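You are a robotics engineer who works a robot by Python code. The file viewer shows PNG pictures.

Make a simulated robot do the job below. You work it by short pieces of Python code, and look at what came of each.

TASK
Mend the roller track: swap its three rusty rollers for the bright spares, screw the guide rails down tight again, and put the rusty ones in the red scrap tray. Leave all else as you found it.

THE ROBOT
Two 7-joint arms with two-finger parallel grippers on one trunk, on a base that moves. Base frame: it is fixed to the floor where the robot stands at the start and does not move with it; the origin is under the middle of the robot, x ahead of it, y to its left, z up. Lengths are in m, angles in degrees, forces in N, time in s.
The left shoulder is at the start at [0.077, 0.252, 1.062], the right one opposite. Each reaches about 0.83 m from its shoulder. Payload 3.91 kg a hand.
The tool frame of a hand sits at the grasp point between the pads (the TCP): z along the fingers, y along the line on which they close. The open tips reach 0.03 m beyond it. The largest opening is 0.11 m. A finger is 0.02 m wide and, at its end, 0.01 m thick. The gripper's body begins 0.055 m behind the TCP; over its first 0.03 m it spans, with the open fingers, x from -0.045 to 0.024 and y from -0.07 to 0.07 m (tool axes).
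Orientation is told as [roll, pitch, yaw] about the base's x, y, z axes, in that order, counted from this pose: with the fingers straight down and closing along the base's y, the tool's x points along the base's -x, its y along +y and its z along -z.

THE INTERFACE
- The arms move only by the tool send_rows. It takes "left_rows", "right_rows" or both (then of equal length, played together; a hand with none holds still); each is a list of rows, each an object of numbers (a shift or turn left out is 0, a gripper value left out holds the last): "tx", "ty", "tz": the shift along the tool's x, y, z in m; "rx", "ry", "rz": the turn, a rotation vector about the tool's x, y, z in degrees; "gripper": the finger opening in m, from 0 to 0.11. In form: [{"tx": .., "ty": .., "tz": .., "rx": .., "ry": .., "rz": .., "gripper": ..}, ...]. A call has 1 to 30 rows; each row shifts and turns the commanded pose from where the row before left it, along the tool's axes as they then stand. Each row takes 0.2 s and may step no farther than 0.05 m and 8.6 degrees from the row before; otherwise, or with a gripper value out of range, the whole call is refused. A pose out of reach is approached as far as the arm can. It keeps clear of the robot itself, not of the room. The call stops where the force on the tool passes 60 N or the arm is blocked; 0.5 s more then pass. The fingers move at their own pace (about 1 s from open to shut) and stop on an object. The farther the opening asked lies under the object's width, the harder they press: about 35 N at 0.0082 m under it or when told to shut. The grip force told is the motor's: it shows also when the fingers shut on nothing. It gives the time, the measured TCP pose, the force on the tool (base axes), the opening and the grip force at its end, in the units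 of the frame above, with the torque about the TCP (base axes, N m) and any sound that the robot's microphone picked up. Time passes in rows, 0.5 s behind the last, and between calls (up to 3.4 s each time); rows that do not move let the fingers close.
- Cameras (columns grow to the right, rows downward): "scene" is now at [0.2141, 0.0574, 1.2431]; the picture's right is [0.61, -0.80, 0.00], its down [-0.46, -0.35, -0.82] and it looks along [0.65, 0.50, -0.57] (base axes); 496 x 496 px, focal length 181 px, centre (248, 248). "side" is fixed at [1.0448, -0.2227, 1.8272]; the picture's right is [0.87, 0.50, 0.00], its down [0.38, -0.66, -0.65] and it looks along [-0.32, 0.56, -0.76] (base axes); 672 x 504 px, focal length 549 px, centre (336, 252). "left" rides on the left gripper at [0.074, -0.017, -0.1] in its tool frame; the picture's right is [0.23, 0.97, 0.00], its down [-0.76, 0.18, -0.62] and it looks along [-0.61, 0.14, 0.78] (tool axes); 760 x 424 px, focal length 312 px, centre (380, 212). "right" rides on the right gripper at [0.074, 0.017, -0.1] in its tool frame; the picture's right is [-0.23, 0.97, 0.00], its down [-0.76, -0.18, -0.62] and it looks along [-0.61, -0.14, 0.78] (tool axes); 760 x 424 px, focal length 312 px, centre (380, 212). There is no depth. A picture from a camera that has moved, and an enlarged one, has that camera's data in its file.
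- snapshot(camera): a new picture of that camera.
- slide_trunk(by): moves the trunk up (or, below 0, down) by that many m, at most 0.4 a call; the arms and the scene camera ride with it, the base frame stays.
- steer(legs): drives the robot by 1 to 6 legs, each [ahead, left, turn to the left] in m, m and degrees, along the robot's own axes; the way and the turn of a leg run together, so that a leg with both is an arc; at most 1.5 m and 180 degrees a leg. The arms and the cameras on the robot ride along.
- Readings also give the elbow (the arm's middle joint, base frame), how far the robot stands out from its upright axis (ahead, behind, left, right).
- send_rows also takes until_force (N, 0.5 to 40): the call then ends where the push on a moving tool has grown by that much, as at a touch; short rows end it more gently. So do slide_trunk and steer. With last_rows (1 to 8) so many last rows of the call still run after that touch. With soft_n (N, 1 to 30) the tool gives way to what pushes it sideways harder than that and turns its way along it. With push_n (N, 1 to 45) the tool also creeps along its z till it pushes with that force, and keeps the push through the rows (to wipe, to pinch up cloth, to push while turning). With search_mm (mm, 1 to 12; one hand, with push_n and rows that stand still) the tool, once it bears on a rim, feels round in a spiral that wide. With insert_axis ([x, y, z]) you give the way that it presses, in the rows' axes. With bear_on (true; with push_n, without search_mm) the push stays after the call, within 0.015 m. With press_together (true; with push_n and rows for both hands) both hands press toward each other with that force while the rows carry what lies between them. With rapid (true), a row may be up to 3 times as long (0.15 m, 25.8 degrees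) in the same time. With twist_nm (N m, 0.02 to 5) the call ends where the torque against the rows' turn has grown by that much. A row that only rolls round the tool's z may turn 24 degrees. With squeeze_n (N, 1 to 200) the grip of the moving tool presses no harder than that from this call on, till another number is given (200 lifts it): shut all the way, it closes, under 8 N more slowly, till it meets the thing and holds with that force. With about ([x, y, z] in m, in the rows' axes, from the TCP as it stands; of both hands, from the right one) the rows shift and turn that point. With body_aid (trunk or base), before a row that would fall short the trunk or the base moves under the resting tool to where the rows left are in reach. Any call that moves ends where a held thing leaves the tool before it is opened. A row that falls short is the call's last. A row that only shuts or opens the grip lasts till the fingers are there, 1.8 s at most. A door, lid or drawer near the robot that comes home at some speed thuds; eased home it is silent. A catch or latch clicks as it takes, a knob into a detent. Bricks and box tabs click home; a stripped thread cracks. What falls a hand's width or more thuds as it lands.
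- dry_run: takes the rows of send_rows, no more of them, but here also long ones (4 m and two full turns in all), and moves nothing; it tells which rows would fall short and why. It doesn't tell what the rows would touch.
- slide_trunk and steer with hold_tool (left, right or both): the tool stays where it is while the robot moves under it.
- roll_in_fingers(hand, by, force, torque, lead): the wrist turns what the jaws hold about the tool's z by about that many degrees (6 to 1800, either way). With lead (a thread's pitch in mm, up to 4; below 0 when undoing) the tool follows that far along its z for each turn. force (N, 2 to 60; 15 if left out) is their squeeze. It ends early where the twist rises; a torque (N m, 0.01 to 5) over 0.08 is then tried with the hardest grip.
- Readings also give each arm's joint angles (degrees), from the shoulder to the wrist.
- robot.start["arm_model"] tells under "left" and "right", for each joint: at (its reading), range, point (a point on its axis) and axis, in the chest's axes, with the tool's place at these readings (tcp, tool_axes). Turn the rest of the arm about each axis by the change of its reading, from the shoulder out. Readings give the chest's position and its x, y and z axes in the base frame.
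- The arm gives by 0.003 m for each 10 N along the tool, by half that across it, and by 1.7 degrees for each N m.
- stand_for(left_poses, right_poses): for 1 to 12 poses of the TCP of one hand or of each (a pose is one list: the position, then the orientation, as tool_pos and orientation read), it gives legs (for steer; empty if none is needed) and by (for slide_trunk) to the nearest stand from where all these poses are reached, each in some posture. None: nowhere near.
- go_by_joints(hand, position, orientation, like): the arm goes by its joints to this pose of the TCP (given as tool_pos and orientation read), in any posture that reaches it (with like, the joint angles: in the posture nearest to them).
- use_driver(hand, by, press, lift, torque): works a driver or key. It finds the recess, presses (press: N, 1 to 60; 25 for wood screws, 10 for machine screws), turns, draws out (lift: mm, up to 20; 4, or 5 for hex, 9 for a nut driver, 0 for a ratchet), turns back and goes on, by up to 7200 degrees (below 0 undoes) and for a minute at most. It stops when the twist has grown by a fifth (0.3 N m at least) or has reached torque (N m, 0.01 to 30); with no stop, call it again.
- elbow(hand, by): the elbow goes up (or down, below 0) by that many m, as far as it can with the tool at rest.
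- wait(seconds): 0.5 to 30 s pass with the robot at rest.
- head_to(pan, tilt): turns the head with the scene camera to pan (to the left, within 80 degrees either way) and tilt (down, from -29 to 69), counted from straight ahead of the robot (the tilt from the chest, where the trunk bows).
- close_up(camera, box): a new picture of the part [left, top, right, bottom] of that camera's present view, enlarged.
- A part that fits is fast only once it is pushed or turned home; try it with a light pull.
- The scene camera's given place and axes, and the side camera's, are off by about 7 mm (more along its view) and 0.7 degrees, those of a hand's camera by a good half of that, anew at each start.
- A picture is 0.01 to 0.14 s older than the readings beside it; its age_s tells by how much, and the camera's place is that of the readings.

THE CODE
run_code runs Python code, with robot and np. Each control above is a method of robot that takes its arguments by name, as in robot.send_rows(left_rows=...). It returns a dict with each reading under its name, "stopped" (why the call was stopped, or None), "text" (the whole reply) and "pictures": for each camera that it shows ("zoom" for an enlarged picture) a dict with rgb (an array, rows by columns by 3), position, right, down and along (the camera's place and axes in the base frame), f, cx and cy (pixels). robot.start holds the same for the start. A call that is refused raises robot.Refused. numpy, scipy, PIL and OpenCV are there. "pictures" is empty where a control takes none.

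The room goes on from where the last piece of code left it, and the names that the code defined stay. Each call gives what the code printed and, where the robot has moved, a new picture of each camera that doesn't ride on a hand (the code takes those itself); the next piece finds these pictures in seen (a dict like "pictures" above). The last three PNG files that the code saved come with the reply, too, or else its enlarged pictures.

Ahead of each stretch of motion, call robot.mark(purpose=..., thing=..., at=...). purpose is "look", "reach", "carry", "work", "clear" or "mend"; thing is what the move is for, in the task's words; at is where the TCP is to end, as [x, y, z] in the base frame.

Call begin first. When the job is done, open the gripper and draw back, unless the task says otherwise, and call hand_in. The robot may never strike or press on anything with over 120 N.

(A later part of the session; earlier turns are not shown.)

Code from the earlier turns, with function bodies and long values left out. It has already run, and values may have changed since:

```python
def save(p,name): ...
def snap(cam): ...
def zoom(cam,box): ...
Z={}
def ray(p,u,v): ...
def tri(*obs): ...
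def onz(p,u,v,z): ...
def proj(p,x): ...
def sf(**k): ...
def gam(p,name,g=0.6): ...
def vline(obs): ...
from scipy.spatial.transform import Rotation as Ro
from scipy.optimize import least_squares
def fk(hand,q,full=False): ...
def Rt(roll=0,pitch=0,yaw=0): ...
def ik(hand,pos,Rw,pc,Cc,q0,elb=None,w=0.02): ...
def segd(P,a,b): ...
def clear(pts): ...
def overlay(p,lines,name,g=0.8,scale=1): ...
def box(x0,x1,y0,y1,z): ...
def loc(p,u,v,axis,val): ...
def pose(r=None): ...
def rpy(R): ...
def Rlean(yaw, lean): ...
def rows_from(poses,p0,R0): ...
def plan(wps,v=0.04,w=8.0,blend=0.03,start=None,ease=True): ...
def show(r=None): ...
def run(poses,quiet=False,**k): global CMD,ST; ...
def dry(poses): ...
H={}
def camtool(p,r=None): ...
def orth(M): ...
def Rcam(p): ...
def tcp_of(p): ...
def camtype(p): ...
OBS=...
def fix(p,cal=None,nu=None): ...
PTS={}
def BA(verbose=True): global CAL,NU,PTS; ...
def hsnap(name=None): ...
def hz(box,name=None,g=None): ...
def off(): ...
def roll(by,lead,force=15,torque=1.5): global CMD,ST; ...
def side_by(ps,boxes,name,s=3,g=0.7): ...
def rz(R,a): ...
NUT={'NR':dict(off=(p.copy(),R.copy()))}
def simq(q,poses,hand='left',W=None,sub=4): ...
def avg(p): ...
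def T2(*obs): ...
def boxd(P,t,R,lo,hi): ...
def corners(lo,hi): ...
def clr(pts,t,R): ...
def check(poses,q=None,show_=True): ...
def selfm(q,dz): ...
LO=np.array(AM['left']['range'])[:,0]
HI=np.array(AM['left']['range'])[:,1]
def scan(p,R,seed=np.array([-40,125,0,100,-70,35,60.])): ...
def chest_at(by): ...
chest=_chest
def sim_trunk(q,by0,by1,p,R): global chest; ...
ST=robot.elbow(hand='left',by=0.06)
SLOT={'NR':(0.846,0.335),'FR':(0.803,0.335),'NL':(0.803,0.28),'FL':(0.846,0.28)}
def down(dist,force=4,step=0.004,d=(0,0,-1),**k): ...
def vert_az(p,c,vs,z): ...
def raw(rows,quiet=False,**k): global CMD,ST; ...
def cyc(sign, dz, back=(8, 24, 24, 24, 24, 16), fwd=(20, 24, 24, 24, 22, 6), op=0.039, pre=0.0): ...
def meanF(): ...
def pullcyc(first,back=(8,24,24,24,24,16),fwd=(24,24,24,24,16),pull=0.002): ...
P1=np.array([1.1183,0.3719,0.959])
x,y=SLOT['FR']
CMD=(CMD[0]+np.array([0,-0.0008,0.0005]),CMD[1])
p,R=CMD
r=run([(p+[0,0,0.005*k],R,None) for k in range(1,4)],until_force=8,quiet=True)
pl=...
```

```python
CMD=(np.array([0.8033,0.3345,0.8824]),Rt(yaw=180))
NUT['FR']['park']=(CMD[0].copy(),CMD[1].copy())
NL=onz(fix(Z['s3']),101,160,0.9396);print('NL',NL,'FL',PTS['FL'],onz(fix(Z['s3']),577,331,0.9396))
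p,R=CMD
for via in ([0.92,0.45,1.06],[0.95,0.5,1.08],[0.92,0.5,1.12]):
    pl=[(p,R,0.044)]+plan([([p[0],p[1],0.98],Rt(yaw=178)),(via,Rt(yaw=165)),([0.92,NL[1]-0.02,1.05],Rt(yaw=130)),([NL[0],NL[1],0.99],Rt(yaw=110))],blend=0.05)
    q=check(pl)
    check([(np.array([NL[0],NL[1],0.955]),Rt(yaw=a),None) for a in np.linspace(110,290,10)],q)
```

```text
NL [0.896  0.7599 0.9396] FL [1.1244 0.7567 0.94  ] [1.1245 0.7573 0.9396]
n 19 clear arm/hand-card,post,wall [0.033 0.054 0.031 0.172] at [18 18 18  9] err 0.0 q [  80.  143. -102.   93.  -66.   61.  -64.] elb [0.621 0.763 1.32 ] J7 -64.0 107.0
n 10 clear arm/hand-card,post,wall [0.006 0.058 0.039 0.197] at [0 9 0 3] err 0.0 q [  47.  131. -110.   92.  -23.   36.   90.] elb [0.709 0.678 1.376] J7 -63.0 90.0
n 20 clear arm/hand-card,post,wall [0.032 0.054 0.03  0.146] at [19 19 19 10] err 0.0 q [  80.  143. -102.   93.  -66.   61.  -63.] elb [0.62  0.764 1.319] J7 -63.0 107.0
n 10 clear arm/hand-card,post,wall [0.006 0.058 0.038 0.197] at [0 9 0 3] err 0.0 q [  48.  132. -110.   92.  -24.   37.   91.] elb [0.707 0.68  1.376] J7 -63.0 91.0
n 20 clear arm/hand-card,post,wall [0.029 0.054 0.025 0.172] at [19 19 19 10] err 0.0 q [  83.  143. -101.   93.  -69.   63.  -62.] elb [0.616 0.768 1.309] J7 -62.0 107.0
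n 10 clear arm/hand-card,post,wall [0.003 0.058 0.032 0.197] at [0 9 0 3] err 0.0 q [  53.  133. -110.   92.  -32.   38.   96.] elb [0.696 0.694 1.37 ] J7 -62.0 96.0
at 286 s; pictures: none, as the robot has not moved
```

```python
def manifold(p,R,seed):
    pw,Cw=chest();q,e,pts=ik('left',p,R,pw,Cw,np.array(seed,float));res=[]
    if e>1e-3: print('no ik',e);return []
    for sgn in (1,-1):
        qq=q.copy();t0,R0=fk('left',qq);nprev=None;part=[]
        for it in range(150):
            t,Rr,pts,axs=fk('left',qq,True)
            J=np.vstack([np.cross(axs,t-pts).T,0.3*axs.T]);n=np.linalg.svd(J)[2][-1]
            if nprev is None: n=n*sgn*np.sign(n[np.abs(n).argmax()])
            elif n@nprev<0:n=-n
            nprev=n;W=(Cw@pts.T).T+pw
            part.append((qq.copy(),W[3],clr(W,np.array(p),R),np.minimum(qq-LO,HI-qq)[:6].min()))
            e=np.concatenate([t0-t,0.3*Ro.from_matrix(R0@Rr.T).as_rotvec()])
            qq=qq+np.degrees(np.linalg.pinv(J)@e+0.05*n)
            if (qq[:6]<LO[:6]).any() or (qq[:6]>HI[:6]).any():break
        res=part[::-1] if sgn==1 else res+part[1:]
    return res
def jcheck(q0,q1,n=15):
    pw,Cw=chest();C=[];P=[]
    for s in np.linspace(0,1,n):
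        q=np.array(q0)*(1-s)+np.array(q1)*s;t,R,pts,_=fk('left',q,True)
        P.append(Cw@t+pw);C.append(clr((Cw@pts.T).T+pw,P[-1],Cw@R))
    P=np.array(P);C=np.array(C);print('joint path clear',C.min(0).round(3),C.argmin(0),'zmin',P[:,2].min().round(3),'mid',P[n//2].round(3))
M=manifold([NL[0],NL[1],0.955],Rt(yaw=200),[0,125,-90,92,40,40,-50])
for m in M[::6]: print(m[0].round(),m[1].round(3),m[2].round(3),round(m[3]))
```

```text
[ 123.  147.  -96.   92. -101.   92.   30.] [0.589 0.786 1.141] [-0.05   0.084 -0.003  0.209] 0
[ 112.  146. -100.   92.  -93.   82.   32.] [0.592 0.792 1.188] [-0.032  0.084 -0.     0.209] 1
[ 101.  144. -103.   92.  -84.   73.   31.] [0.602 0.789 1.234] [-0.016  0.084  0.008  0.209] 3
[  90.  142. -105.   92.  -75.   63.   30.] [0.617 0.777 1.276] [-0.003  0.084  0.023  0.209] 5
[  80.  139. -107.   92.  -66.   55.   26.] [0.636 0.76  1.311] [0.009 0.084 0.044 0.209] 8
[  70.  137. -109.   92.  -55.   48.   21.] [0.657 0.739 1.338] [0.019 0.084 0.068 0.209] 10
[  61.  135. -110.   92.  -43.   42.   14.] [0.677 0.716 1.358] [0.026 0.084 0.094 0.209] 12
[  53.  133. -110.   92.  -32.   38.    6.] [0.696 0.694 1.37 ] [0.032 0.084 0.118 0.209] 14
[  45.  131. -110.   92.  -19.   36.   -3.] [0.713 0.672 1.378] [0.037 0.084 0.139 0.209] 16
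[  38.  129. -109.   92.   -7.   34.  -12.] [0.73  0.652 1.381] [0.04  0.084 0.159 0.209] 18
[  31.  128. -109.   92.    5.   34.  -21.] [0.745 0.631 1.381] [0.042 0.084 0.176 0.209] 19
[  23.  126. -107.   92.   17.   35.  -30.] [0.76  0.611 1.379] [0.044 0.084 0.191 0.209] 21
[  14.  125. -106.   92.   29.   38.  -39.] [0.776 0.589 1.372] [0.045 0.084 0.204 0.209] 22
[   5.  123. -104.   92.   40.   41.  -47.] [0.791 0.567 1.362] [0.046 0.084 0.216 0.209] 24
[  -6.  122. -101.   92.   51.   46.  -53.] [0.806 0.544 1.346] [0.045 0.084 0.224 0.209] 25
[-18. 121. -97.  92.  60.  51. -58.] [0.819 0.522 1.326] [0.044 0.084 0.23  0.209] 26
[-30. 120. -93.  92.  68.  57. -62.] [0.83  0.502 1.302] [0.042 0.084 0.234 0.209] 27
[-43. 120. -88.  92.  76.  64. -64.] [0.839 0.485 1.273] [0.038 0.084 0.236 0.209] 23
[-57. 121. -84.  92.  83.  71. -66.] [0.844 0.471 1.241] [0.035 0.084 0.237 0.209] 9
at 286 s; pictures: none, as the robot has not moved
```

```python
p,R=CMD
pl=[(p,R,0.044)]+plan([([p[0],p[1],0.96],Rt(yaw=180)),([0.86,0.38,1.06],Rt(yaw=175))],blend=0.04)
q=check(pl)
pw,Cw=chest()
hov=np.array([NL[0]+0.01,NL[1],1.02])
qg,e,pts=ik('left',hov,Rt(yaw=120),pw,Cw,np.array([5,123,-104,92,40,41,-130.]));print(qg.round(),e,pts[3])
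jcheck(q,qg)
q2=check(plan([([NL[0],NL[1],0.955],Rt(yaw=110))],start=(hov,Rt(yaw=120))),qg)
check([(np.array([NL[0],NL[1],0.955]),Rt(yaw=a),None) for a in np.linspace(110,290,10)],q2)
```

```text
n 8 clear arm/hand-card,post,wall [0.083 0.113 0.189 0.234] at [0 7 7 7] err 0.0 q [ 31. 134. -40. 122. -58.  52.  60.] elb [0.729 0.597 1.426] J7 60.0 107.0
[   2.  130. -105.   91.   39.   50. -124.] 4.0844599474117014e-07 [0.7802 0.5437 1.3909]
joint path clear [0.06  0.046 0.189 0.192] [ 6 11  0 10] zmin 0.971 mid [0.853 0.535 0.976]
n 4 clear arm/hand-card,post,wall [0.046 0.059 0.214 0.215] at [3 0 3 0] err 0.0 q [   7.  123. -104.   92.   38.   40. -135.] elb [0.788 0.571 1.364] J7 -135.0 -126.0
n 10 clear arm/hand-card,post,wall [0.042 0.058 0.214 0.197] at [9 9 0 3] err 0.0 q [-29. 120. -93.  92.  67.  57.  29.] elb [0.829 0.505 1.305] J7 -135.0 29.0
at 286 s; pictures: none, as the robot has not moved
```

```python
pl=[(p,R,0.044)]+plan([([p[0],p[1],0.96],Rt(yaw=180)),([0.92,0.42,1.10],Rt(yaw=170))],blend=0.04)
q=check(pl)
hov=np.array([NL[0]+0.02,NL[1],1.06])
qg,e,pts=ik('left',hov,Rt(yaw=125),pw,Cw,np.array([5,128,-104,92,40,50,-120.]));print(qg.round(),e,pts[3])
jcheck(q,qg)
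q2=check(plan([([NL[0],NL[1],0.99],Rt(yaw=110)),([NL[0],NL[1],0.955],Rt(yaw=110))],start=(hov,Rt(yaw=125))),qg)
check([(np.array([NL[0],NL[1],0.955]),Rt(yaw=a),None) for a in np.linspace(110,290,10)],q2)
```

```text
n 10 clear arm/hand-card,post,wall [0.083 0.116 0.173 0.173] at [0 6 9 9] err 0.0 q [ 37. 133. -45. 109. -53.  62.  40.] elb [0.723 0.621 1.416] J7 40.0 107.0
[   1.  133. -107.   89.   37.   56. -117.] 3.3591477819681866e-07 [0.7737 0.5333 1.4039]
joint path clear [0.085 0.068 0.173 0.162] [12 10  0  3] zmin 1.005 mid [0.886 0.559 1.008]
n 5 clear arm/hand-card,post,wall [0.046 0.056 0.212 0.202] at [4 2 4 0] err 0.0 q [   8.  124. -104.   92.   36.   40. -134.] elb [0.785 0.575 1.366] J7 -134.0 -120.0
n 10 clear arm/hand-card,post,wall [0.042 0.058 0.212 0.197] at [9 9 0 3] err 0.0 q [-28. 121. -94.  92.  67.  56.  29.] elb [0.828 0.506 1.307] J7 -134.0 29.0
at 286 s; pictures: none, as the robot has not moved
```

```python
def goj(p,R,like):
    global ST,CMD
    r=robot.go_by_joints(hand='left',position=[float(a) for a in p],orientation=[float(a) for a in rpy(R)],like=[float(a) for a in like]);ST=r;show(r)
    CMD=(np.array(p,float),R) if not r['stopped'] else pose(r)
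    return r
robot.mark(purpose='reach',thing='near left thumb nut of the guide rail',at=[NL[0],NL[1],0.955])
run(pl)
jcheck(ST['left_joint angles'],qg)
goj(hov,Rt(yaw=125),qg)
hsnap('a.png');off()
```

```text
t 289.1 tcp [0.9202, 0.4215, 1.1004] [0.1, -0.1, 170.2] F [0.7, 0.5, 0.1] M [-0.02, -0.01, 0.03] w 0.0438 gf 0.1
  q [37.2, 133.6, -45.0, 109.4, -53.1, 62.5, 40.2] elb [0.7225, 0.6203, 1.4161] chest [0.2766, 0.3761, 1.2132] stopped: None
   ["left joints allow a turn about the tool's z of: [220.0, -150.0]"]
joint path clear [0.085 0.068 0.172 0.162] [12 10  0  3] zmin 1.006 mid [0.886 0.56  1.009]
t 293.1 tcp [0.9169, 0.7605, 1.06] [0.2, 0.0, 125.0] F [-0.1, 0.8, 0.0] M [0.0, 0.0, 0.02] w 0.0438 gf 0.0
  q [4.6, 133.4, -106.8, 88.2, 32.6, 54.5, -114.0] elb [0.7645, 0.5417, 1.4066] chest [0.2763, 0.3759, 1.2117] stopped: None
off mm [0.9 0.6 0. ] [-1.1  0.6  1.3] rot [-0.21  0.08 -0.1 ]
at 293 s; pictures: scene, side, a.png
```

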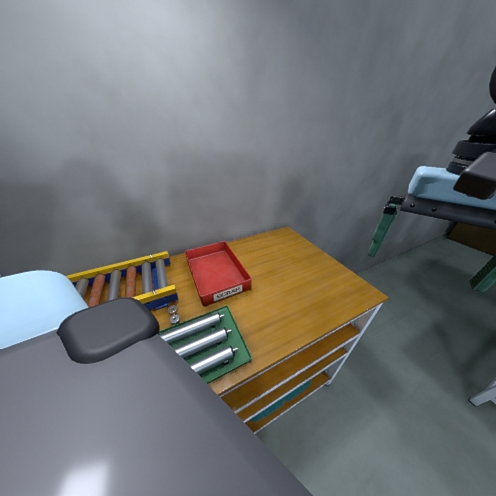

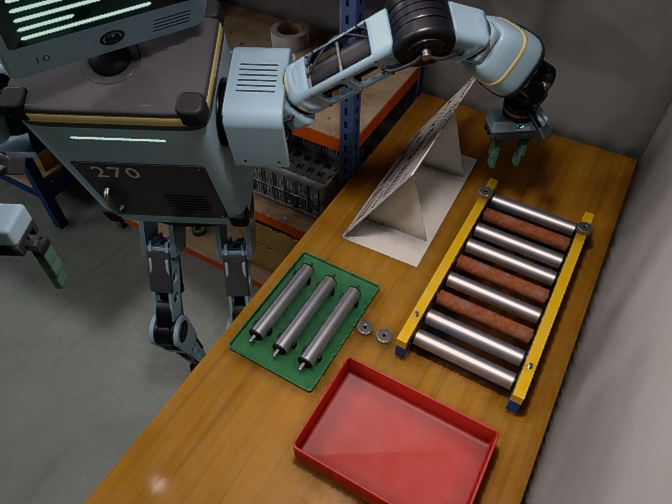

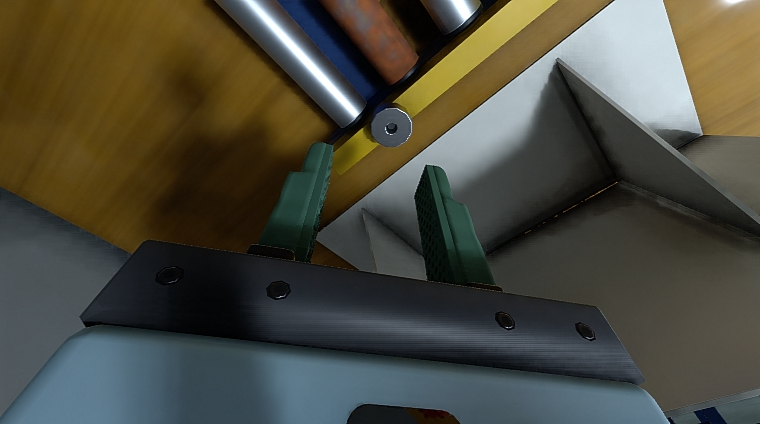

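```python
H['nl1']=hz([320,90,460,170],'a.png',0.7)
print(proj(fix(H['nl1']),NL))
Z['nl']=zoom('side',[455,165,535,245]);gam(Z['nl'],'b.png',0.7)
Z['fl']=zoom('side',[545,195,625,275]);gam(Z['fl'],'c.png',0.7)
```

```text
[405.9107 198.7111]
at 293 s; pictures: a.png, b.png, c.png
```

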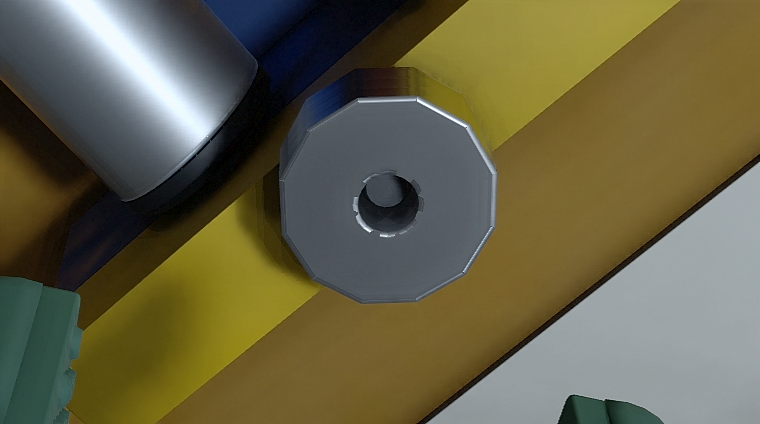

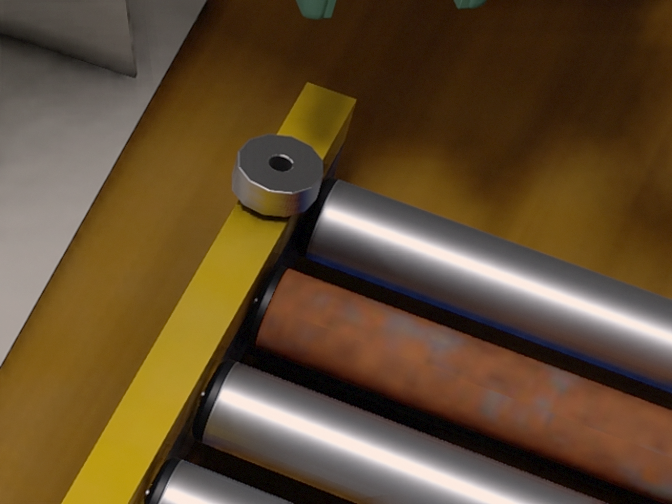

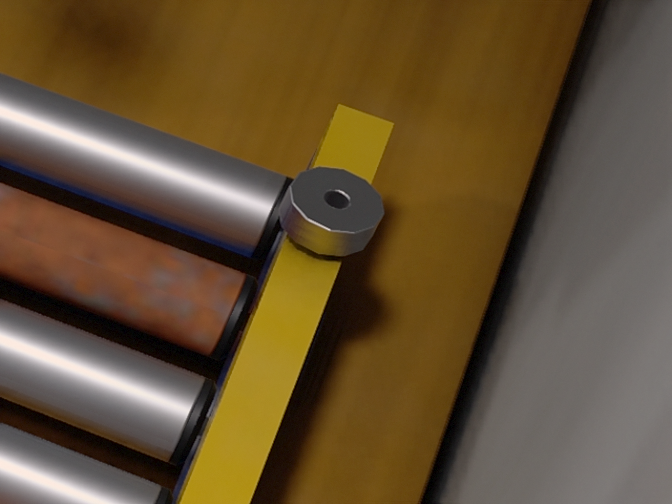

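```python
OBS['NL']=[(Z['nl'],281,162.5),(H['nl1'],388.5,204)]
OBS['FL']=[(Z['fl'],337,199),(Z['c2'],198,59),(Z['card2'],442,138)]
H['fr1']['cmd']=(H['fr1']['cmd'][0]+np.array([0,-0.0005,-0.001]),H['fr1']['cmd'][1])
OBS['FR']+=[(H['fr1'],371,235)]
OBS['rF_ti']+=[(H['fr1'],4,90)];OBS['rF_to']+=[(H['fr1'],12,192)];OBS['rF_bi']+=[(H['fr1'],39,50)]
BA()
C,va=vert_az(H['nl1'],(388.5,204),[(357,97),(418,97),(470,126),(497,173),(495,226),(466,274),(417,301),(360,303),(310,278),(281,233),(280,179),(309,130)],0.9396);print(C,va,((va+15-90)-100)%30+100)
```

```text
cost 20.646914444506294 252
left [ 1.8735 -1.0626 -5.8069] [ 0.501  -0.0658  0.4626]
scene [ 8.1018  4.1675 -9.2656] [ 0.1826 -0.0232  0.1196]
side [-0.4905  1.1616 -3.8593] [-0.2867  0.3118  0.5586]
g [ 0.0236 -0.0636  0.0458  0.0251 -0.0002  0.0006  0.0001]
nu a [-0.6069 -0.4795  0.0371] [-0.03    0.059  -0.0012]
nu b [0.269  0.6244 0.0516] [ 0.0067 -0.0249  0.0134]
nu k1 [ 0.2497 -0.277  -0.2134] [-0.0015 -0.0014  0.    ]
nu k12 [0.1841 0.0424 0.2156] [-0.0016  0.0004 -0.002 ]
nu k21 [-0.0108  0.0023  0.0043] [ 0.0001  0.0005 -0.    ]
nu k3 [ 0.2744  0.2892 -0.0153] [ 0.0069  0.0119 -0.0155]
nu k4 [-0.3162  0.3353 -0.0913] [0.0022 0.0022 0.0002]
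nu k6 [-0.0319 -0.1778  0.1119] [-0.001   0.0002 -0.    ]
nu k9 [-0.4218 -0.2867 -0.0864] [-0.0012  0.0115 -0.0308]
NR [0.8902 0.3749 0.9392]
FR [1.1181 0.3716 0.9397]
FL [1.1243 0.7564 0.9394]
sp3y [0.74   0.4192 0.8692]
sp2y [0.6802 0.4197 0.8689]
sp1y [0.6207 0.4247 0.8689]
sp3n [0.7359 0.1839 0.8692]
sp2n [0.6765 0.1845 0.8693]
sp1n [0.6166 0.1893 0.8692]
cardc [0.8274 0.5413 0.8514]
rN_to [0.8796 0.3079 0.9223]
rN_ti [0.8993 0.3077 0.9215]
rN_bo [0.8797 0.3082 0.8992]
bN_bo [0.8796 0.3084 0.8608]
rF_ti [1.1076 0.3044 0.9219]
rF_to [1.1274 0.3039 0.9221]
rF_bi [1.1077 0.3044 0.8997]
rFL_ti [1.116  0.8224 0.9228]
NRup [0.8908 0.376  0.9439]
NL [0.896  0.763  0.9365]
[0.8971 0.7622 0.9396] 4.165216507429902 109.1652165074299
at 293 s; pictures: none, as the robot has not moved
```

```python
P0=np.array([0.8971,0.7622,0.9555])
pl=plan([([P0[0],P0[1],0.995],Rt(yaw=109)),(P0,Rt(yaw=109),0.042)],v=0.025);check(pl)
run(pl)
hsnap('a.png');off();H['nl2']=hz([290,110,470,250],'b.png',0.6)
print(proj(fix(H['nl2']),[P0[0],P0[1],0.9395]))
```

```text
n 6 clear arm/hand-card,post,wall [0.046 0.055 0.206 0.201] at [5 2 5 0] err 0.0 q [  13.  124. -106.   92.   31.   39. -131.] elb [0.778 0.586 1.369] J7 -131.0 -117.0
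t 294.6 tcp [0.8985, 0.7616, 0.9549] [0.3, 0.1, 109.1] F [0.0, 0.0, 0.4] M [-0.01, 0.01, 0.02] w 0.0418 gf 0.1
  q [14.3, 125.1, -106.8, 91.6, 30.9, 40.3, -131.3] elb [0.7776, 0.582, 1.363] chest [0.2774, 0.3725, 1.2033] stopped: None
   ["left joints allow a turn about the tool's z of: [100.0, -320.0]"]
off mm [ 1.4 -0.6 -0.6] [-0.2  0.7  0.4] rot [-0.3   0.13  0.05]
[368.1702 238.2032]
at 295 s; pictures: scene, side, a.png, b.png
```

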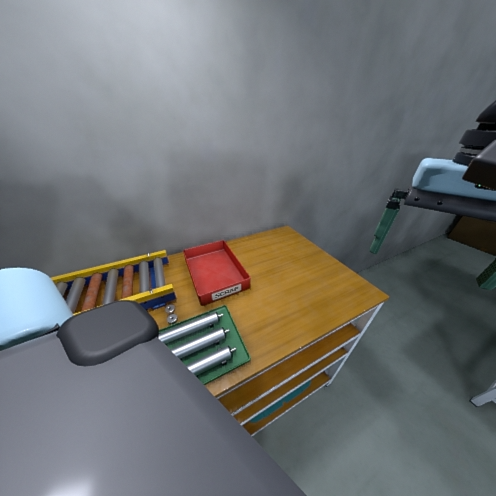

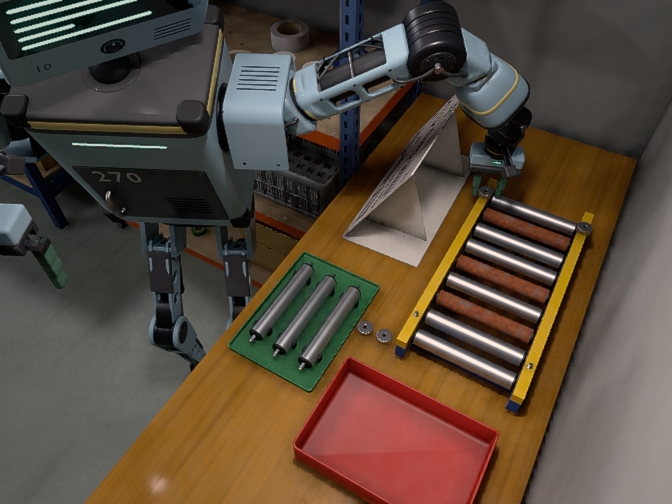

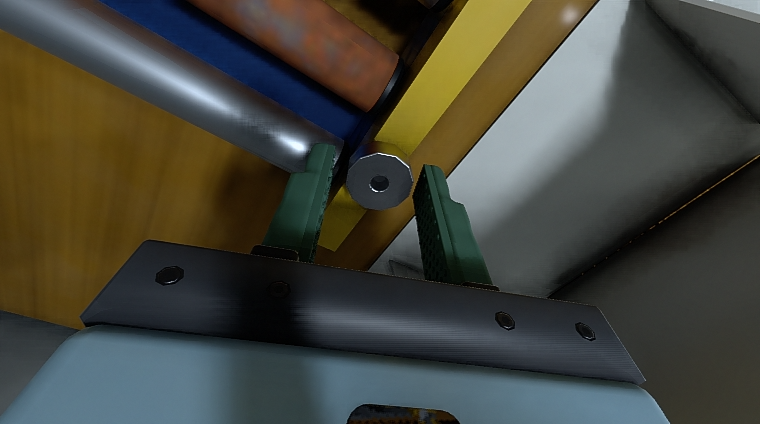

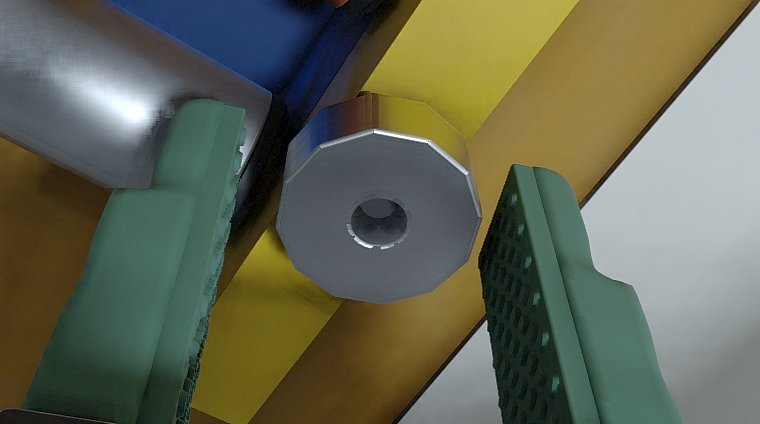

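```python
def fit_nut(p,vs,rad=None):
    # fit a level 12-gon to vertex pixels; returns centre (CMD frame), radius, vertex azimuth
    q=fix(p);c0=np.mean(vs,axis=0)
    def mk(z):
        P=np.array([onz(q,*v,z) for v in vs]);return P
    z0=p['cmd'][0][2]-0.016
    P=mk(z0)
    s=least_squares(lambda x:np.hypot(P[:,0]-x[0],P[:,1]-x[1])-x[2],[*P[:,:2].mean(0),0.016])
    C=np.array([s.x[0],s.x[1],z0]);r=s.x[2]
    a=np.arctan2(P[:,1]-C[1],P[:,0]-C[0]);va=np.degrees(np.angle(np.exp(12j*a).mean()))/12
    if rad: C=q['position']+(C-q['position'])*rad/r
    return C,r,va
v_nl2=[(374,130),(428,140),(468,174),(483,217),(470,260),(435,291),(387,304),(335,296),(295,268),(276,225),(285,181),(321,145)]
v_c1=[(333,158),(387,152),(436,170),(468,208),(472,251),(451,290),(410,315),(359,322),(311,306),(278,273),(269,230),(290,188)]
v_fr2=[(x/2+200,y/2+60) for x,y in [(325,160),(436,181),(516,250),(538,338),(514,422),(443,484),(344,509),(245,492),(168,437),(133,358),(150,262),(217,191)]]
for n,p,v in (('c1',H['c1'],v_c1),('fr2',H['fr2'],v_fr2),('nl2',H['nl2'],v_nl2)):
    print(n,p['cmd'][0],fit_nut(p,v),fit_nut(p,v,0.016)[0])
print(T2((H['nl1'],388.5,204),(H['nl2'],380,223)),T2((H['nl1'],388.5,204),(H['nl2'],380,223),(Z['nl'],281,162.5)))
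```

```text
c1 [0.8903 0.3752 0.9553] (array([0.8897, 0.3758, 0.9393]), np.float64(0.015588255107638734), np.float64(5.188672453136278)) [0.8893 0.3779 0.9361]
fr2 [1.1183 0.3719 0.9555] (array([1.1174, 0.3718, 0.9395]), np.float64(0.015652772936285277), np.float64(5.2030429271447245)) [1.1192 0.3719 0.9368]
nl2 [0.8971 0.7622 0.9555] (array([0.8971, 0.759 , 0.9395]), np.float64(0.01552551004930215), np.float64(4.807718414229349)) [0.8958 0.761  0.9358]
(array([0.8931, 0.7652, 0.9281]), [0.0, 0.0]) (array([0.896 , 0.7621, 0.9365]), [0.0009, 0.0014, 0.0006])
at 295 s; pictures: none, as the robot has not moved
```

```python
P0=np.array([0.8968,0.7595,0.955])
robot.mark(purpose='work',thing='near left thumb nut: unscrew',at=[0.8968,0.7595,0.96])
run([(P0,Rt(yaw=110),0.04),(P0,Rt(yaw=110),None),(P0,Rt(yaw=110),0.0)],quiet=True)
r=raw([dict(rz=-a) for a in (3,5,6,10,24,24,24,24,24,24,12)]);tot=180
B180=(8,24,24,24,24,24,24,20,8);F180=(16,24,24,24,24,24,24,14,6)
def safe():
    pw,Cw=chest();t,R,pts,_=fk('left',ST['left_joint angles'],True);return clr((Cw@pts.T).T+pw,*pose())
print(safe())
for i in range(7):
    if r['stopped'] or abs(r['left_moment'][2])>0.15 or np.linalg.norm(r['left_ft_force'])>15 or safe()[0]<0.03: break
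    r=raw(cyc(-1,0.00062,B180,F180),quiet=True);tot+=180
    print(tot,r['left_ft_force'],r['left_moment'],r['left_width'],r['left_elbow'],r['chest position'][2],safe().round(3),r['stopped'])
show()
hsnap('a.png');off();H['nl3']=hz([290,110,470,250],'b.png',0.6)
```

```text
t 298.4 tcp [0.8957, 0.7609, 0.9553] [0.1, 0.2, -69.9] F [0.6, 6.1, -0.9] M [0.14, -0.06, -0.03] w 0.0291 gf 34.6
  q [-24.6, 121.1, -96.2, 92.5, 65.8, 56.5, 29.1] elb [0.8279, 0.5038, 1.3034] chest [0.2781, 0.3739, 1.2035] stopped: None
   ["left joints allow a turn about the tool's z of: [290.0, -140.0]"]
[0.0415 0.057  0.2354 0.2366]
360 [-0.8, 6.0, -1.0] [0.16, -0.16, -0.02] 0.0291 [0.8304, 0.5045, 1.3038] 1.2051 [0.042 0.057 0.236 0.236] None
540 [-1.5, 2.9, 0.5] [0.02, -0.05, -0.04] 0.0291 [0.8285, 0.5039, 1.3018] 1.2023 [0.042 0.056 0.238 0.237] None
720 [-2.1, 4.2, 2.1] [-0.08, -0.02, -0.06] 0.0291 [0.8244, 0.5067, 1.3027] 1.206 [0.043 0.057 0.236 0.235] None
900 [-0.3, 3.1, 2.1] [-0.04, 0.0, -0.01] 0.0291 [0.8291, 0.5042, 1.3049] 1.2048 [0.044 0.056 0.237 0.237] None
1080 [-0.2, 3.1, 3.5] [-0.04, 0.02, -0.03] 0.0291 [0.8263, 0.5052, 1.3067] 1.207 [0.045 0.055 0.236 0.237] None
1260 [-1.5, 3.9, 3.0] [-0.04, 0.0, -0.02] 0.0291 [0.8256, 0.504, 1.3054] 1.2073 [0.044 0.057 0.235 0.235] None
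1440 [-1.6, 4.1, 0.6] [-0.04, 0.04, -0.04] 0.0291 [0.8272, 0.5057, 1.3078] 1.2068 [0.044 0.057 0.235 0.235] None
t 337.6 tcp [0.8975, 0.7624, 0.9594] [0.0, -0.1, -69.9] F [-1.6, 4.1, 0.6] M [-0.04, 0.04, -0.04] w 0.0291 gf 35.4
  q [-24.5, 121.2, -96.3, 92.4, 65.2, 56.6, 29.6] elb [0.8272, 0.5057, 1.3078] chest [0.2774, 0.374, 1.2068] stopped: None
   ["left joints allow a turn about the tool's z of: [290.0, -140.0]"]
off mm [0.7 2.9 0.1] [-0.5  1.6  1.2] rot [ 0.   -0.05  0.3 ]
at 338 s; pictures: scene, side, a.png, b.png
```

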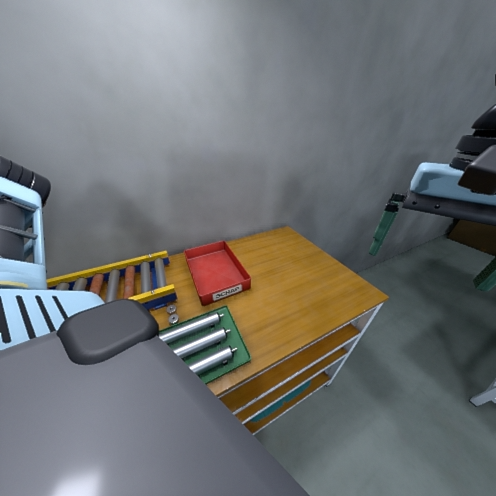

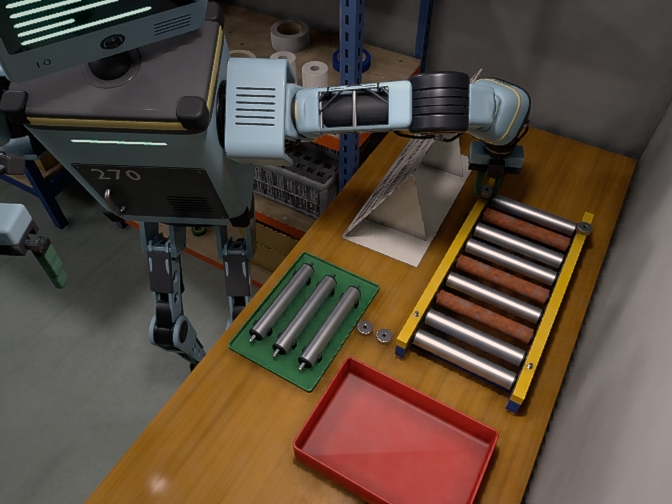

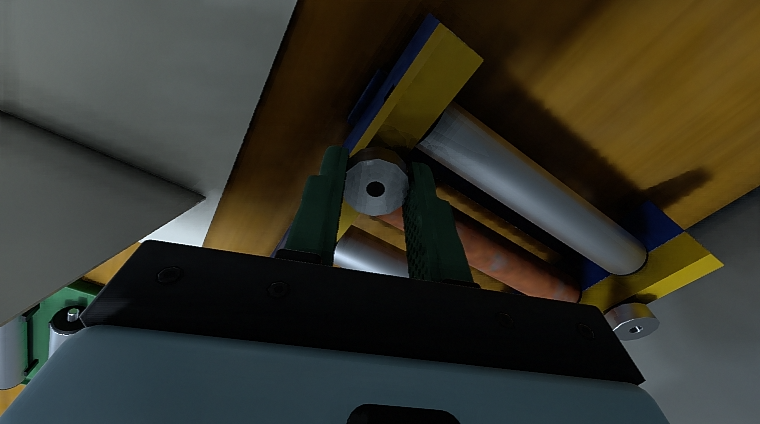

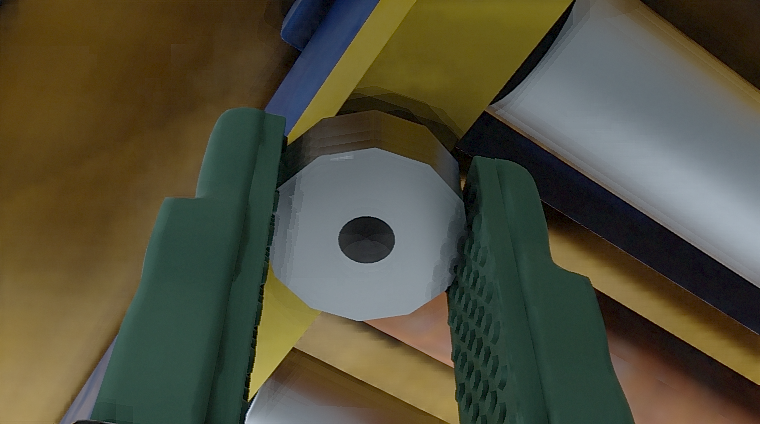

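```python
H['fl0']=hz([570,230,750,360],'c.png',0.6)
def last_stroke(backrows,nslow=9,pull=0.0035,step=8):
    rows=[dict(gripper=0.039)]+[dict(rz=a) for a in backrows]+[dict(),dict(gripper=0.0),dict(tz=-pull/2),dict(tz=-pull/2,rz=-3),dict(rz=-5)]+[dict(rz=-step)]*nslow+[dict()]*3
    return raw(rows,twist_nm=0.18)
CMD=(CMD[0]+np.array([0,0.001,0]),CMD[1])
raw([dict(gripper=0.039),dict(rz=8),dict(rz=24),dict(rz=24),dict(rz=24),dict(rz=10),dict(),dict(gripper=0.0)],quiet=True)
def pull_turn(n=9,pull=0.0035,step=8):
    return raw([dict(tz=-pull/2),dict(tz=-pull/2,rz=-3),dict(rz=-5)]+[dict(rz=-step)]*n+[dict()]*3,twist_nm=0.18)
r=pull_turn(10);print(meanF())
hsnap();off();H['nl4']=hz([290,110,470,250],'b.png',0.4)
```

```text
t 343.2 tcp [0.8961, 0.7609, 0.9622] [0.2, -0.1, -71.8] F [-0.5, 1.8, -0.6] M [0.0, 0.02, 0.02] w 0.0291 gf 34.8
  q [-26.6, 121.3, -95.5, 92.5, 66.3, 57.3, 27.2] elb [0.8277, 0.5046, 1.3051] chest [0.2771, 0.3745, 1.2101] stopped: None
   ["left joints allow a turn about the tool's z of: [280.0, -150.0]"]
[-0.54  0.75 -0.45]
off mm [-0.7  0.4 -0.6] [-1.6  0.2 -1.2] rot [ 0.15 -0.04  0.23]
at 343 s; pictures: scene, side, c.png, b.png
```

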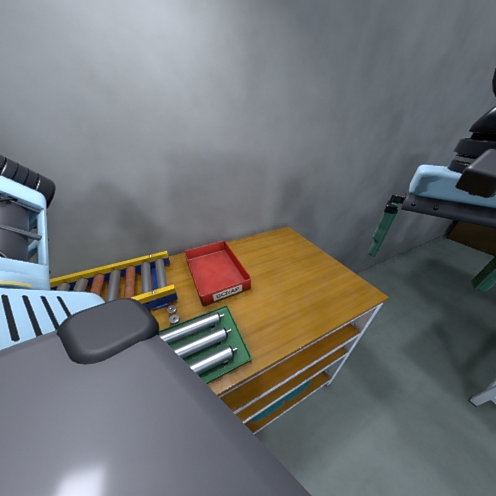

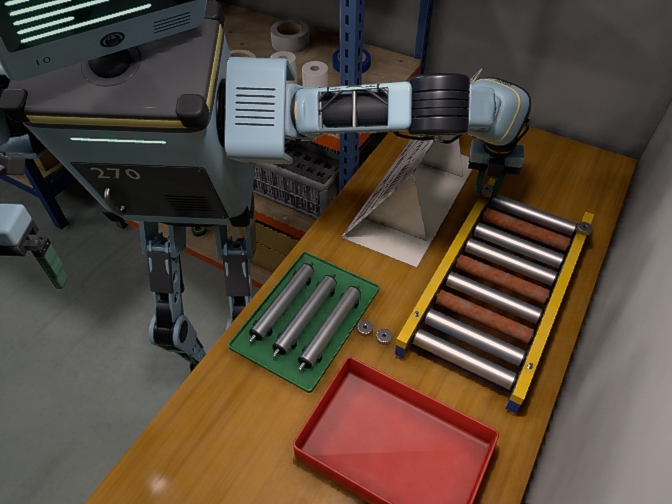

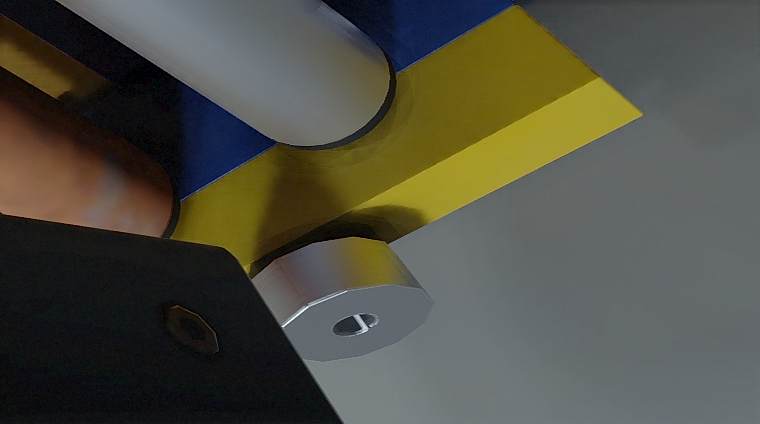

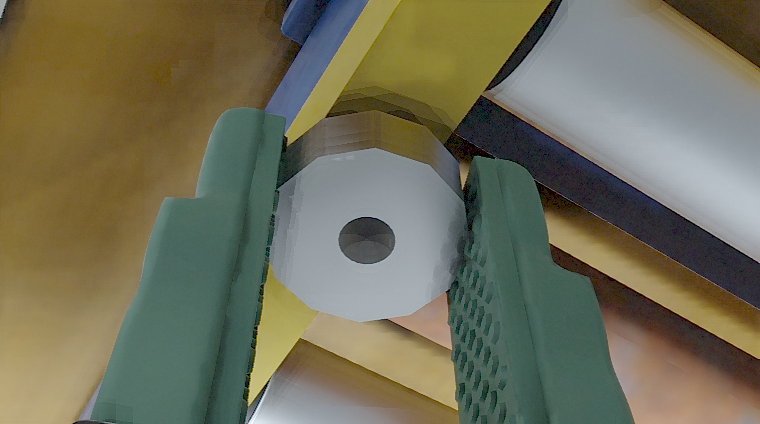

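```python
x,y=SLOT['NL']
robot.mark(purpose='carry',thing='near left thumb nut: to the bench beside the track',at=[x,y,0.883])
p,R=CMD;NUT['NL']=dict(off=(p.copy(),R.copy()))
r=run([(p+[0,0,0.005*k],R,None) for k in range(1,4)],until_force=8,quiet=True);print(r['stopped'])
for via in ([0.96,0.65,1.03],[1.0,0.6,1.02],[0.93,0.6,1.06]):
    pl=plan([([0.905,0.755,1.0],Rt(yaw=283)),(via,Rt(yaw=250)),([0.92,0.40,1.02],Rt(yaw=210)),([x,y,0.99],Rt(yaw=182)),([x,y,0.892],Rt(yaw=180))],blend=0.06)
    check(pl)
```

```text
None
n 20 clear arm/hand-card,post,wall [0.066 0.06  0.235 0.179] at [0 0 9 5] err 0.0 q [-25. 145. -16. 121. -65.  14.  92.] elb [0.78  0.366 1.377] J7 4.0 92.0
n 19 clear arm/hand-card,post,wall [0.066 0.06  0.237 0.145] at [0 0 0 5] err 0.0 q [-25. 145. -16. 121. -65.  14.  92.] elb [0.78  0.366 1.377] J7 17.0 92.0
n 18 clear arm/hand-card,post,wall [0.067 0.06  0.162 0.2  ] at [0 0 5 9] err 0.0063 q [-24. 144. -15. 121. -67.  14.  94.] elb [0.781 0.369 1.377] J7 5.0 94.0
at 344 s; pictures: scene, side
```

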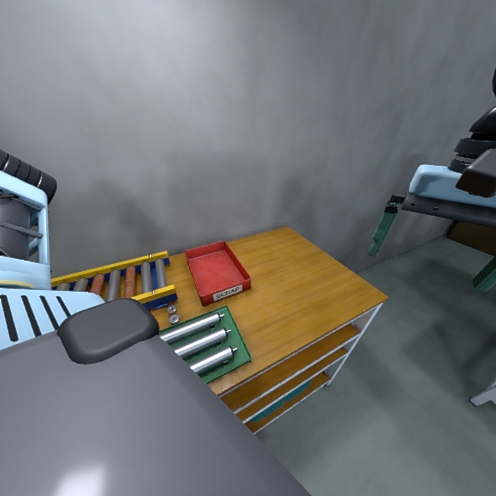

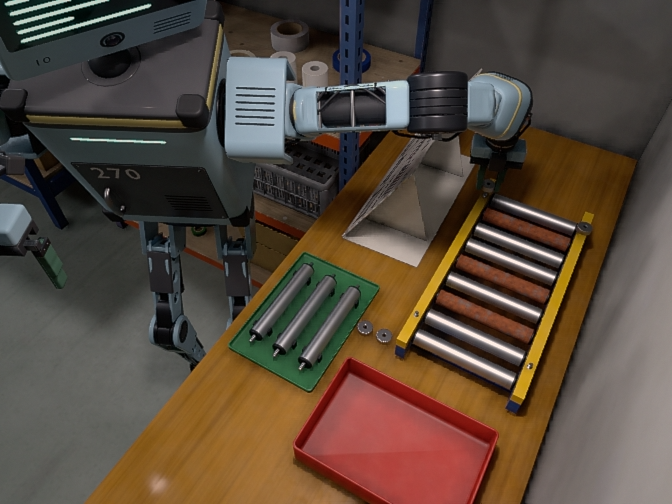

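```python
pl=plan([([0.905,0.755,1.0],Rt(yaw=283)),([0.98,0.6,1.01],Rt(yaw=250)),([0.92,0.40,1.01],Rt(yaw=210)),([x,y,0.985],Rt(yaw=182)),([x,y,0.892],Rt(yaw=180))],blend=0.06,v=0.035)
check(pl);t_=dry(pl);print(t_)
if t_.startswith('every'):
    r=run(pl)
    if not r['stopped']:
        down(0.016)
        hsnap('a.png');off()
```

```text
n 21 clear arm/hand-card,post,wall [0.065 0.06  0.237 0.163] at [0 0 0 6] err 0.0 q [-25. 145. -16. 121. -65.  14.  92.] elb [0.78  0.366 1.377] J7 12.0 92.0
every row is in reach
t 348.9 tcp [0.8023, 0.2793, 0.8892] [0.1, -0.3, -180.1] F [0.1, -0.5, -0.4] M [-0.01, -0.03, -0.02] w 0.0291 gf 35.3
  q [-20.6, 142.1, -15.0, 122.3, -69.2, 17.2, 95.3] elb [0.7864, 0.3847, 1.3683] chest [0.2785, 0.3723, 1.202] stopped: None
   ["left joints allow a turn about the tool's z of: [270.0, -80.0]"]
t 350.2 tcp [0.8038, 0.2792, 0.8827] [0.1, -0.2, -180.1] F [0.0, 0.5, 0.7] M [0.04, 0.02, -0.01] w 0.0291 gf 35.0
  q [-21.1, 140.1, -14.1, 122.0, -74.0, 18.2, 99.0] elb [0.791, 0.39, 1.3634] chest [0.2792, 0.3713, 1.1997] stopped: stopped in row 4 (left hand): the force on the tool changed by as much as was asked; the commanded pose now lies on the row's line, as far along as the tool got
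   ["left joints allow a turn about the tool's z of: [270.0, -80.0]", "stopped in row 4 (left hand): the force on the tool changed by as much as was asked; the commanded pose now lies on the row's line, as far along as the tool got"]
off mm [0. 0. 0.] [-1.2  0.4 -0.2] rot [ 0.07 -0.04  0.07]
at 350 s; pictures: scene, side, a.png
```

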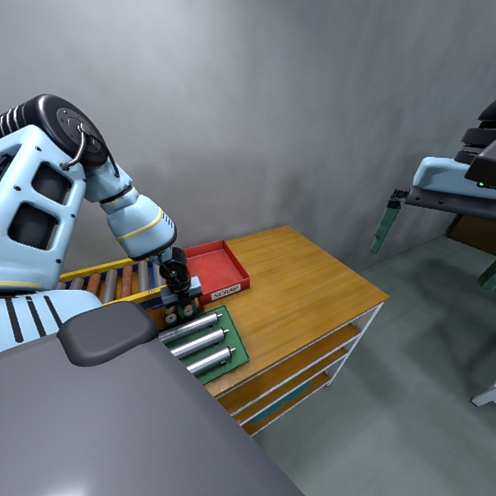

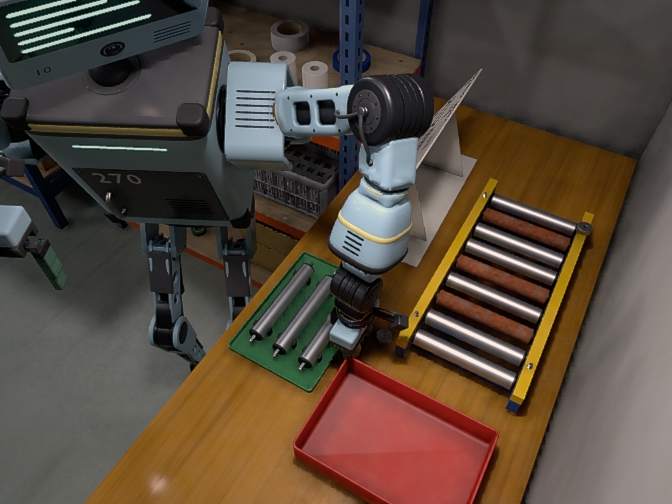

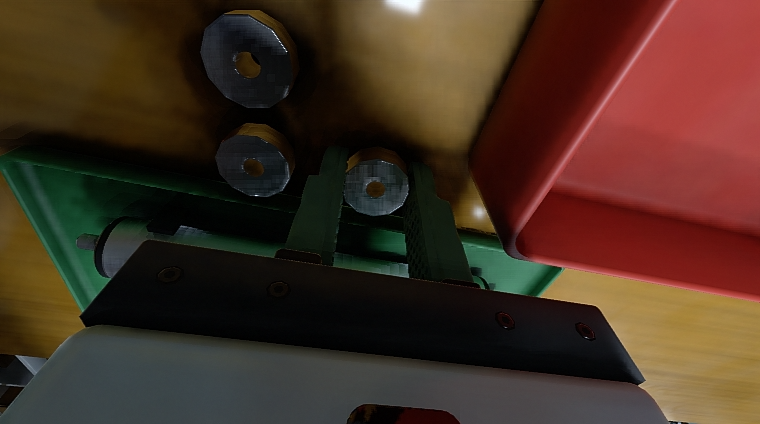

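```python
CMD=(np.array([0.8032,0.2794,0.8826]),Rt(yaw=180))
NUT['NL']['park']=(CMD[0].copy(),CMD[1].copy())
H['fl0']['cmd']=((np.array([0.8975,0.7624,0.9594])+tcp_of(H['fl0'])[0])/2,tcp_of(H['fl0'])[1])
print(T2((H['fl0'],356,324),(Z['fl'],337,199)),onz(fix(H['fl0']),356,324,0.9392))
FL=np.array([1.1250,0.7578,0.9392])
def lean_pose(c,yaw,dz=0,L=30):
    # c: centre of the seated nut's top
    a=np.radians(yaw+180);u=np.array([np.cos(a),np.sin(a),0]);l=np.radians(L)
    h=-0.004+0.01*np.cos(l)-0.03*np.sin(l);z=-0.0142+0.01*np.sin(l)+0.03*np.cos(l)
    return np.array(c)+u*h+[0,0,z+dz],Rlean(yaw,L)
print(lean_pose(FL,170)[0])
p,R=CMD
hp,hR=lean_pose(FL,170,0.035)
for via in ([0.98,0.5,1.02],[1.04,0.5,1.0]):
    pl=[(p,R,0.044)]+plan([([p[0],p[1],0.975],Rt(yaw=180)),([0.87,0.33,1.0],Rlean(180,3)),(via,Rlean(180,20)),(hp,hR)],blend=0.05)
    q=check(pl)
    for k in range(3):
        q=check([(*lean_pose(FL,a),None) for a in np.linspace(155,245,11)],q)
        q=check([(*lean_pose(FL,a),None) for a in np.linspace(245,155,11)],q)
```

```text
(array([1.1245, 0.7576, 0.9384]), [0.0001, 0.0001]) [1.1231 0.7581 0.9392]
[1.1148 0.7596 0.956 ]
n 20 clear arm/hand-card,post,wall [0.029 0.113 0.12  0.036] at [19  9 16 19] err 0.0 q [  90.  120. -103.   54.  -51.   44.  -23.] elb [0.73  0.715 1.236] J7 -23.0 100.0
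n 11 clear arm/hand-card,post,wall [0.005 0.253 0.133 0.025] at [ 0  7  2 10] err 0.0 q [ 35. 106. -80.  51. -63.  48.  79.] elb [0.806 0.614 1.254] J7 -48.0 79.0
n 11 clear arm/hand-card,post,wall [0.005 0.253 0.133 0.025] at [10  3  9  0] err 0.0 q [ 107.  116. -112.   41.  -47.   53.  -49.] elb [0.745 0.706 1.189] J7 -49.0 79.0
n 11 clear arm/hand-card,post,wall [0.005 0.253 0.133 0.025] at [ 0  7  1 10] err 0.0 q [ 34. 106. -79.  51. -63.  48.  79.] elb [0.807 0.613 1.254] J7 -49.0 79.0
n 11 clear arm/hand-card,post,wall [0.005 0.253 0.133 0.025] at [10  3  9  0] err 0.0 q [ 107.  116. -112.   41.  -47.   53.  -49.] elb [0.745 0.705 1.189] J7 -49.0 79.0
n 11 clear arm/hand-card,post,wall [0.005 0.253 0.133 0.025] at [ 0  7  1 10] err 0.0 q [ 33. 106. -79.  51. -62.  48.  79.] elb [0.807 0.612 1.254] J7 -49.0 79.0
n 11 clear arm/hand-card,post,wall [0.006 0.253 0.133 0.025] at [10  3  9  0] err 0.0 q [ 107.  116. -112.   41.  -46.   53.  -49.] elb [0.745 0.705 1.19 ] J7 -49.0 79.0
n 20 clear arm/hand-card,post,wall [0.033 0.139 0.129 0.036] at [19  7 18 19] err 0.0 q [  87.  120. -103.   54.  -47.   43.  -25.] elb [0.732 0.712 1.242] J7 -25.0 100.0
n 11 clear arm/hand-card,post,wall [0.008 0.253 0.135 0.025] at [ 0  7  1 10] err 0.0 q [ 27. 106. -77.  51. -57.  46.  77.] elb [0.81  0.605 1.258] J7 -50.0 77.0
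n 11 clear arm/hand-card,post,wall [0.008 0.253 0.135 0.025] at [10  3  9  0] err 0.0 q [ 105.  115. -113.   41.  -43.   52.  -50.] elb [0.746 0.704 1.193] J7 -50.0 77.0
n 11 clear arm/hand-card,post,wall [0.008 0.253 0.135 0.025] at [ 0  7  1 10] err 0.0 q [ 26. 106. -77.  51. -57.  46.  77.] elb [0.81  0.604 1.258] J7 -50.0 77.0
n 11 clear arm/hand-card,post,wall [0.009 0.253 0.135 0.025] at [10  3  9  0] err 0.0 q [ 105.  115. -113.   41.  -43.   52.  -50.] elb [0.746 0.704 1.193] J7 -50.0 77.0
n 11 clear arm/hand-card,post,wall [0.009 0.253 0.135 0.025] at [ 0  7  1 10] err 0.0 q [ 26. 106. -76.  51. -56.  46.  77.] elb [0.811 0.604 1.258] J7 -50.0 77.0
n 11 clear arm/hand-card,post,wall [0.009 0.253 0.135 0.025] at [10  3  9  0] err 0.0 q [ 104.  115. -113.   41.  -43.   52.  -50.] elb [0.746 0.704 1.194] J7 -50.0 77.0
at 350 s; pictures: none, as the robot has not moved
```

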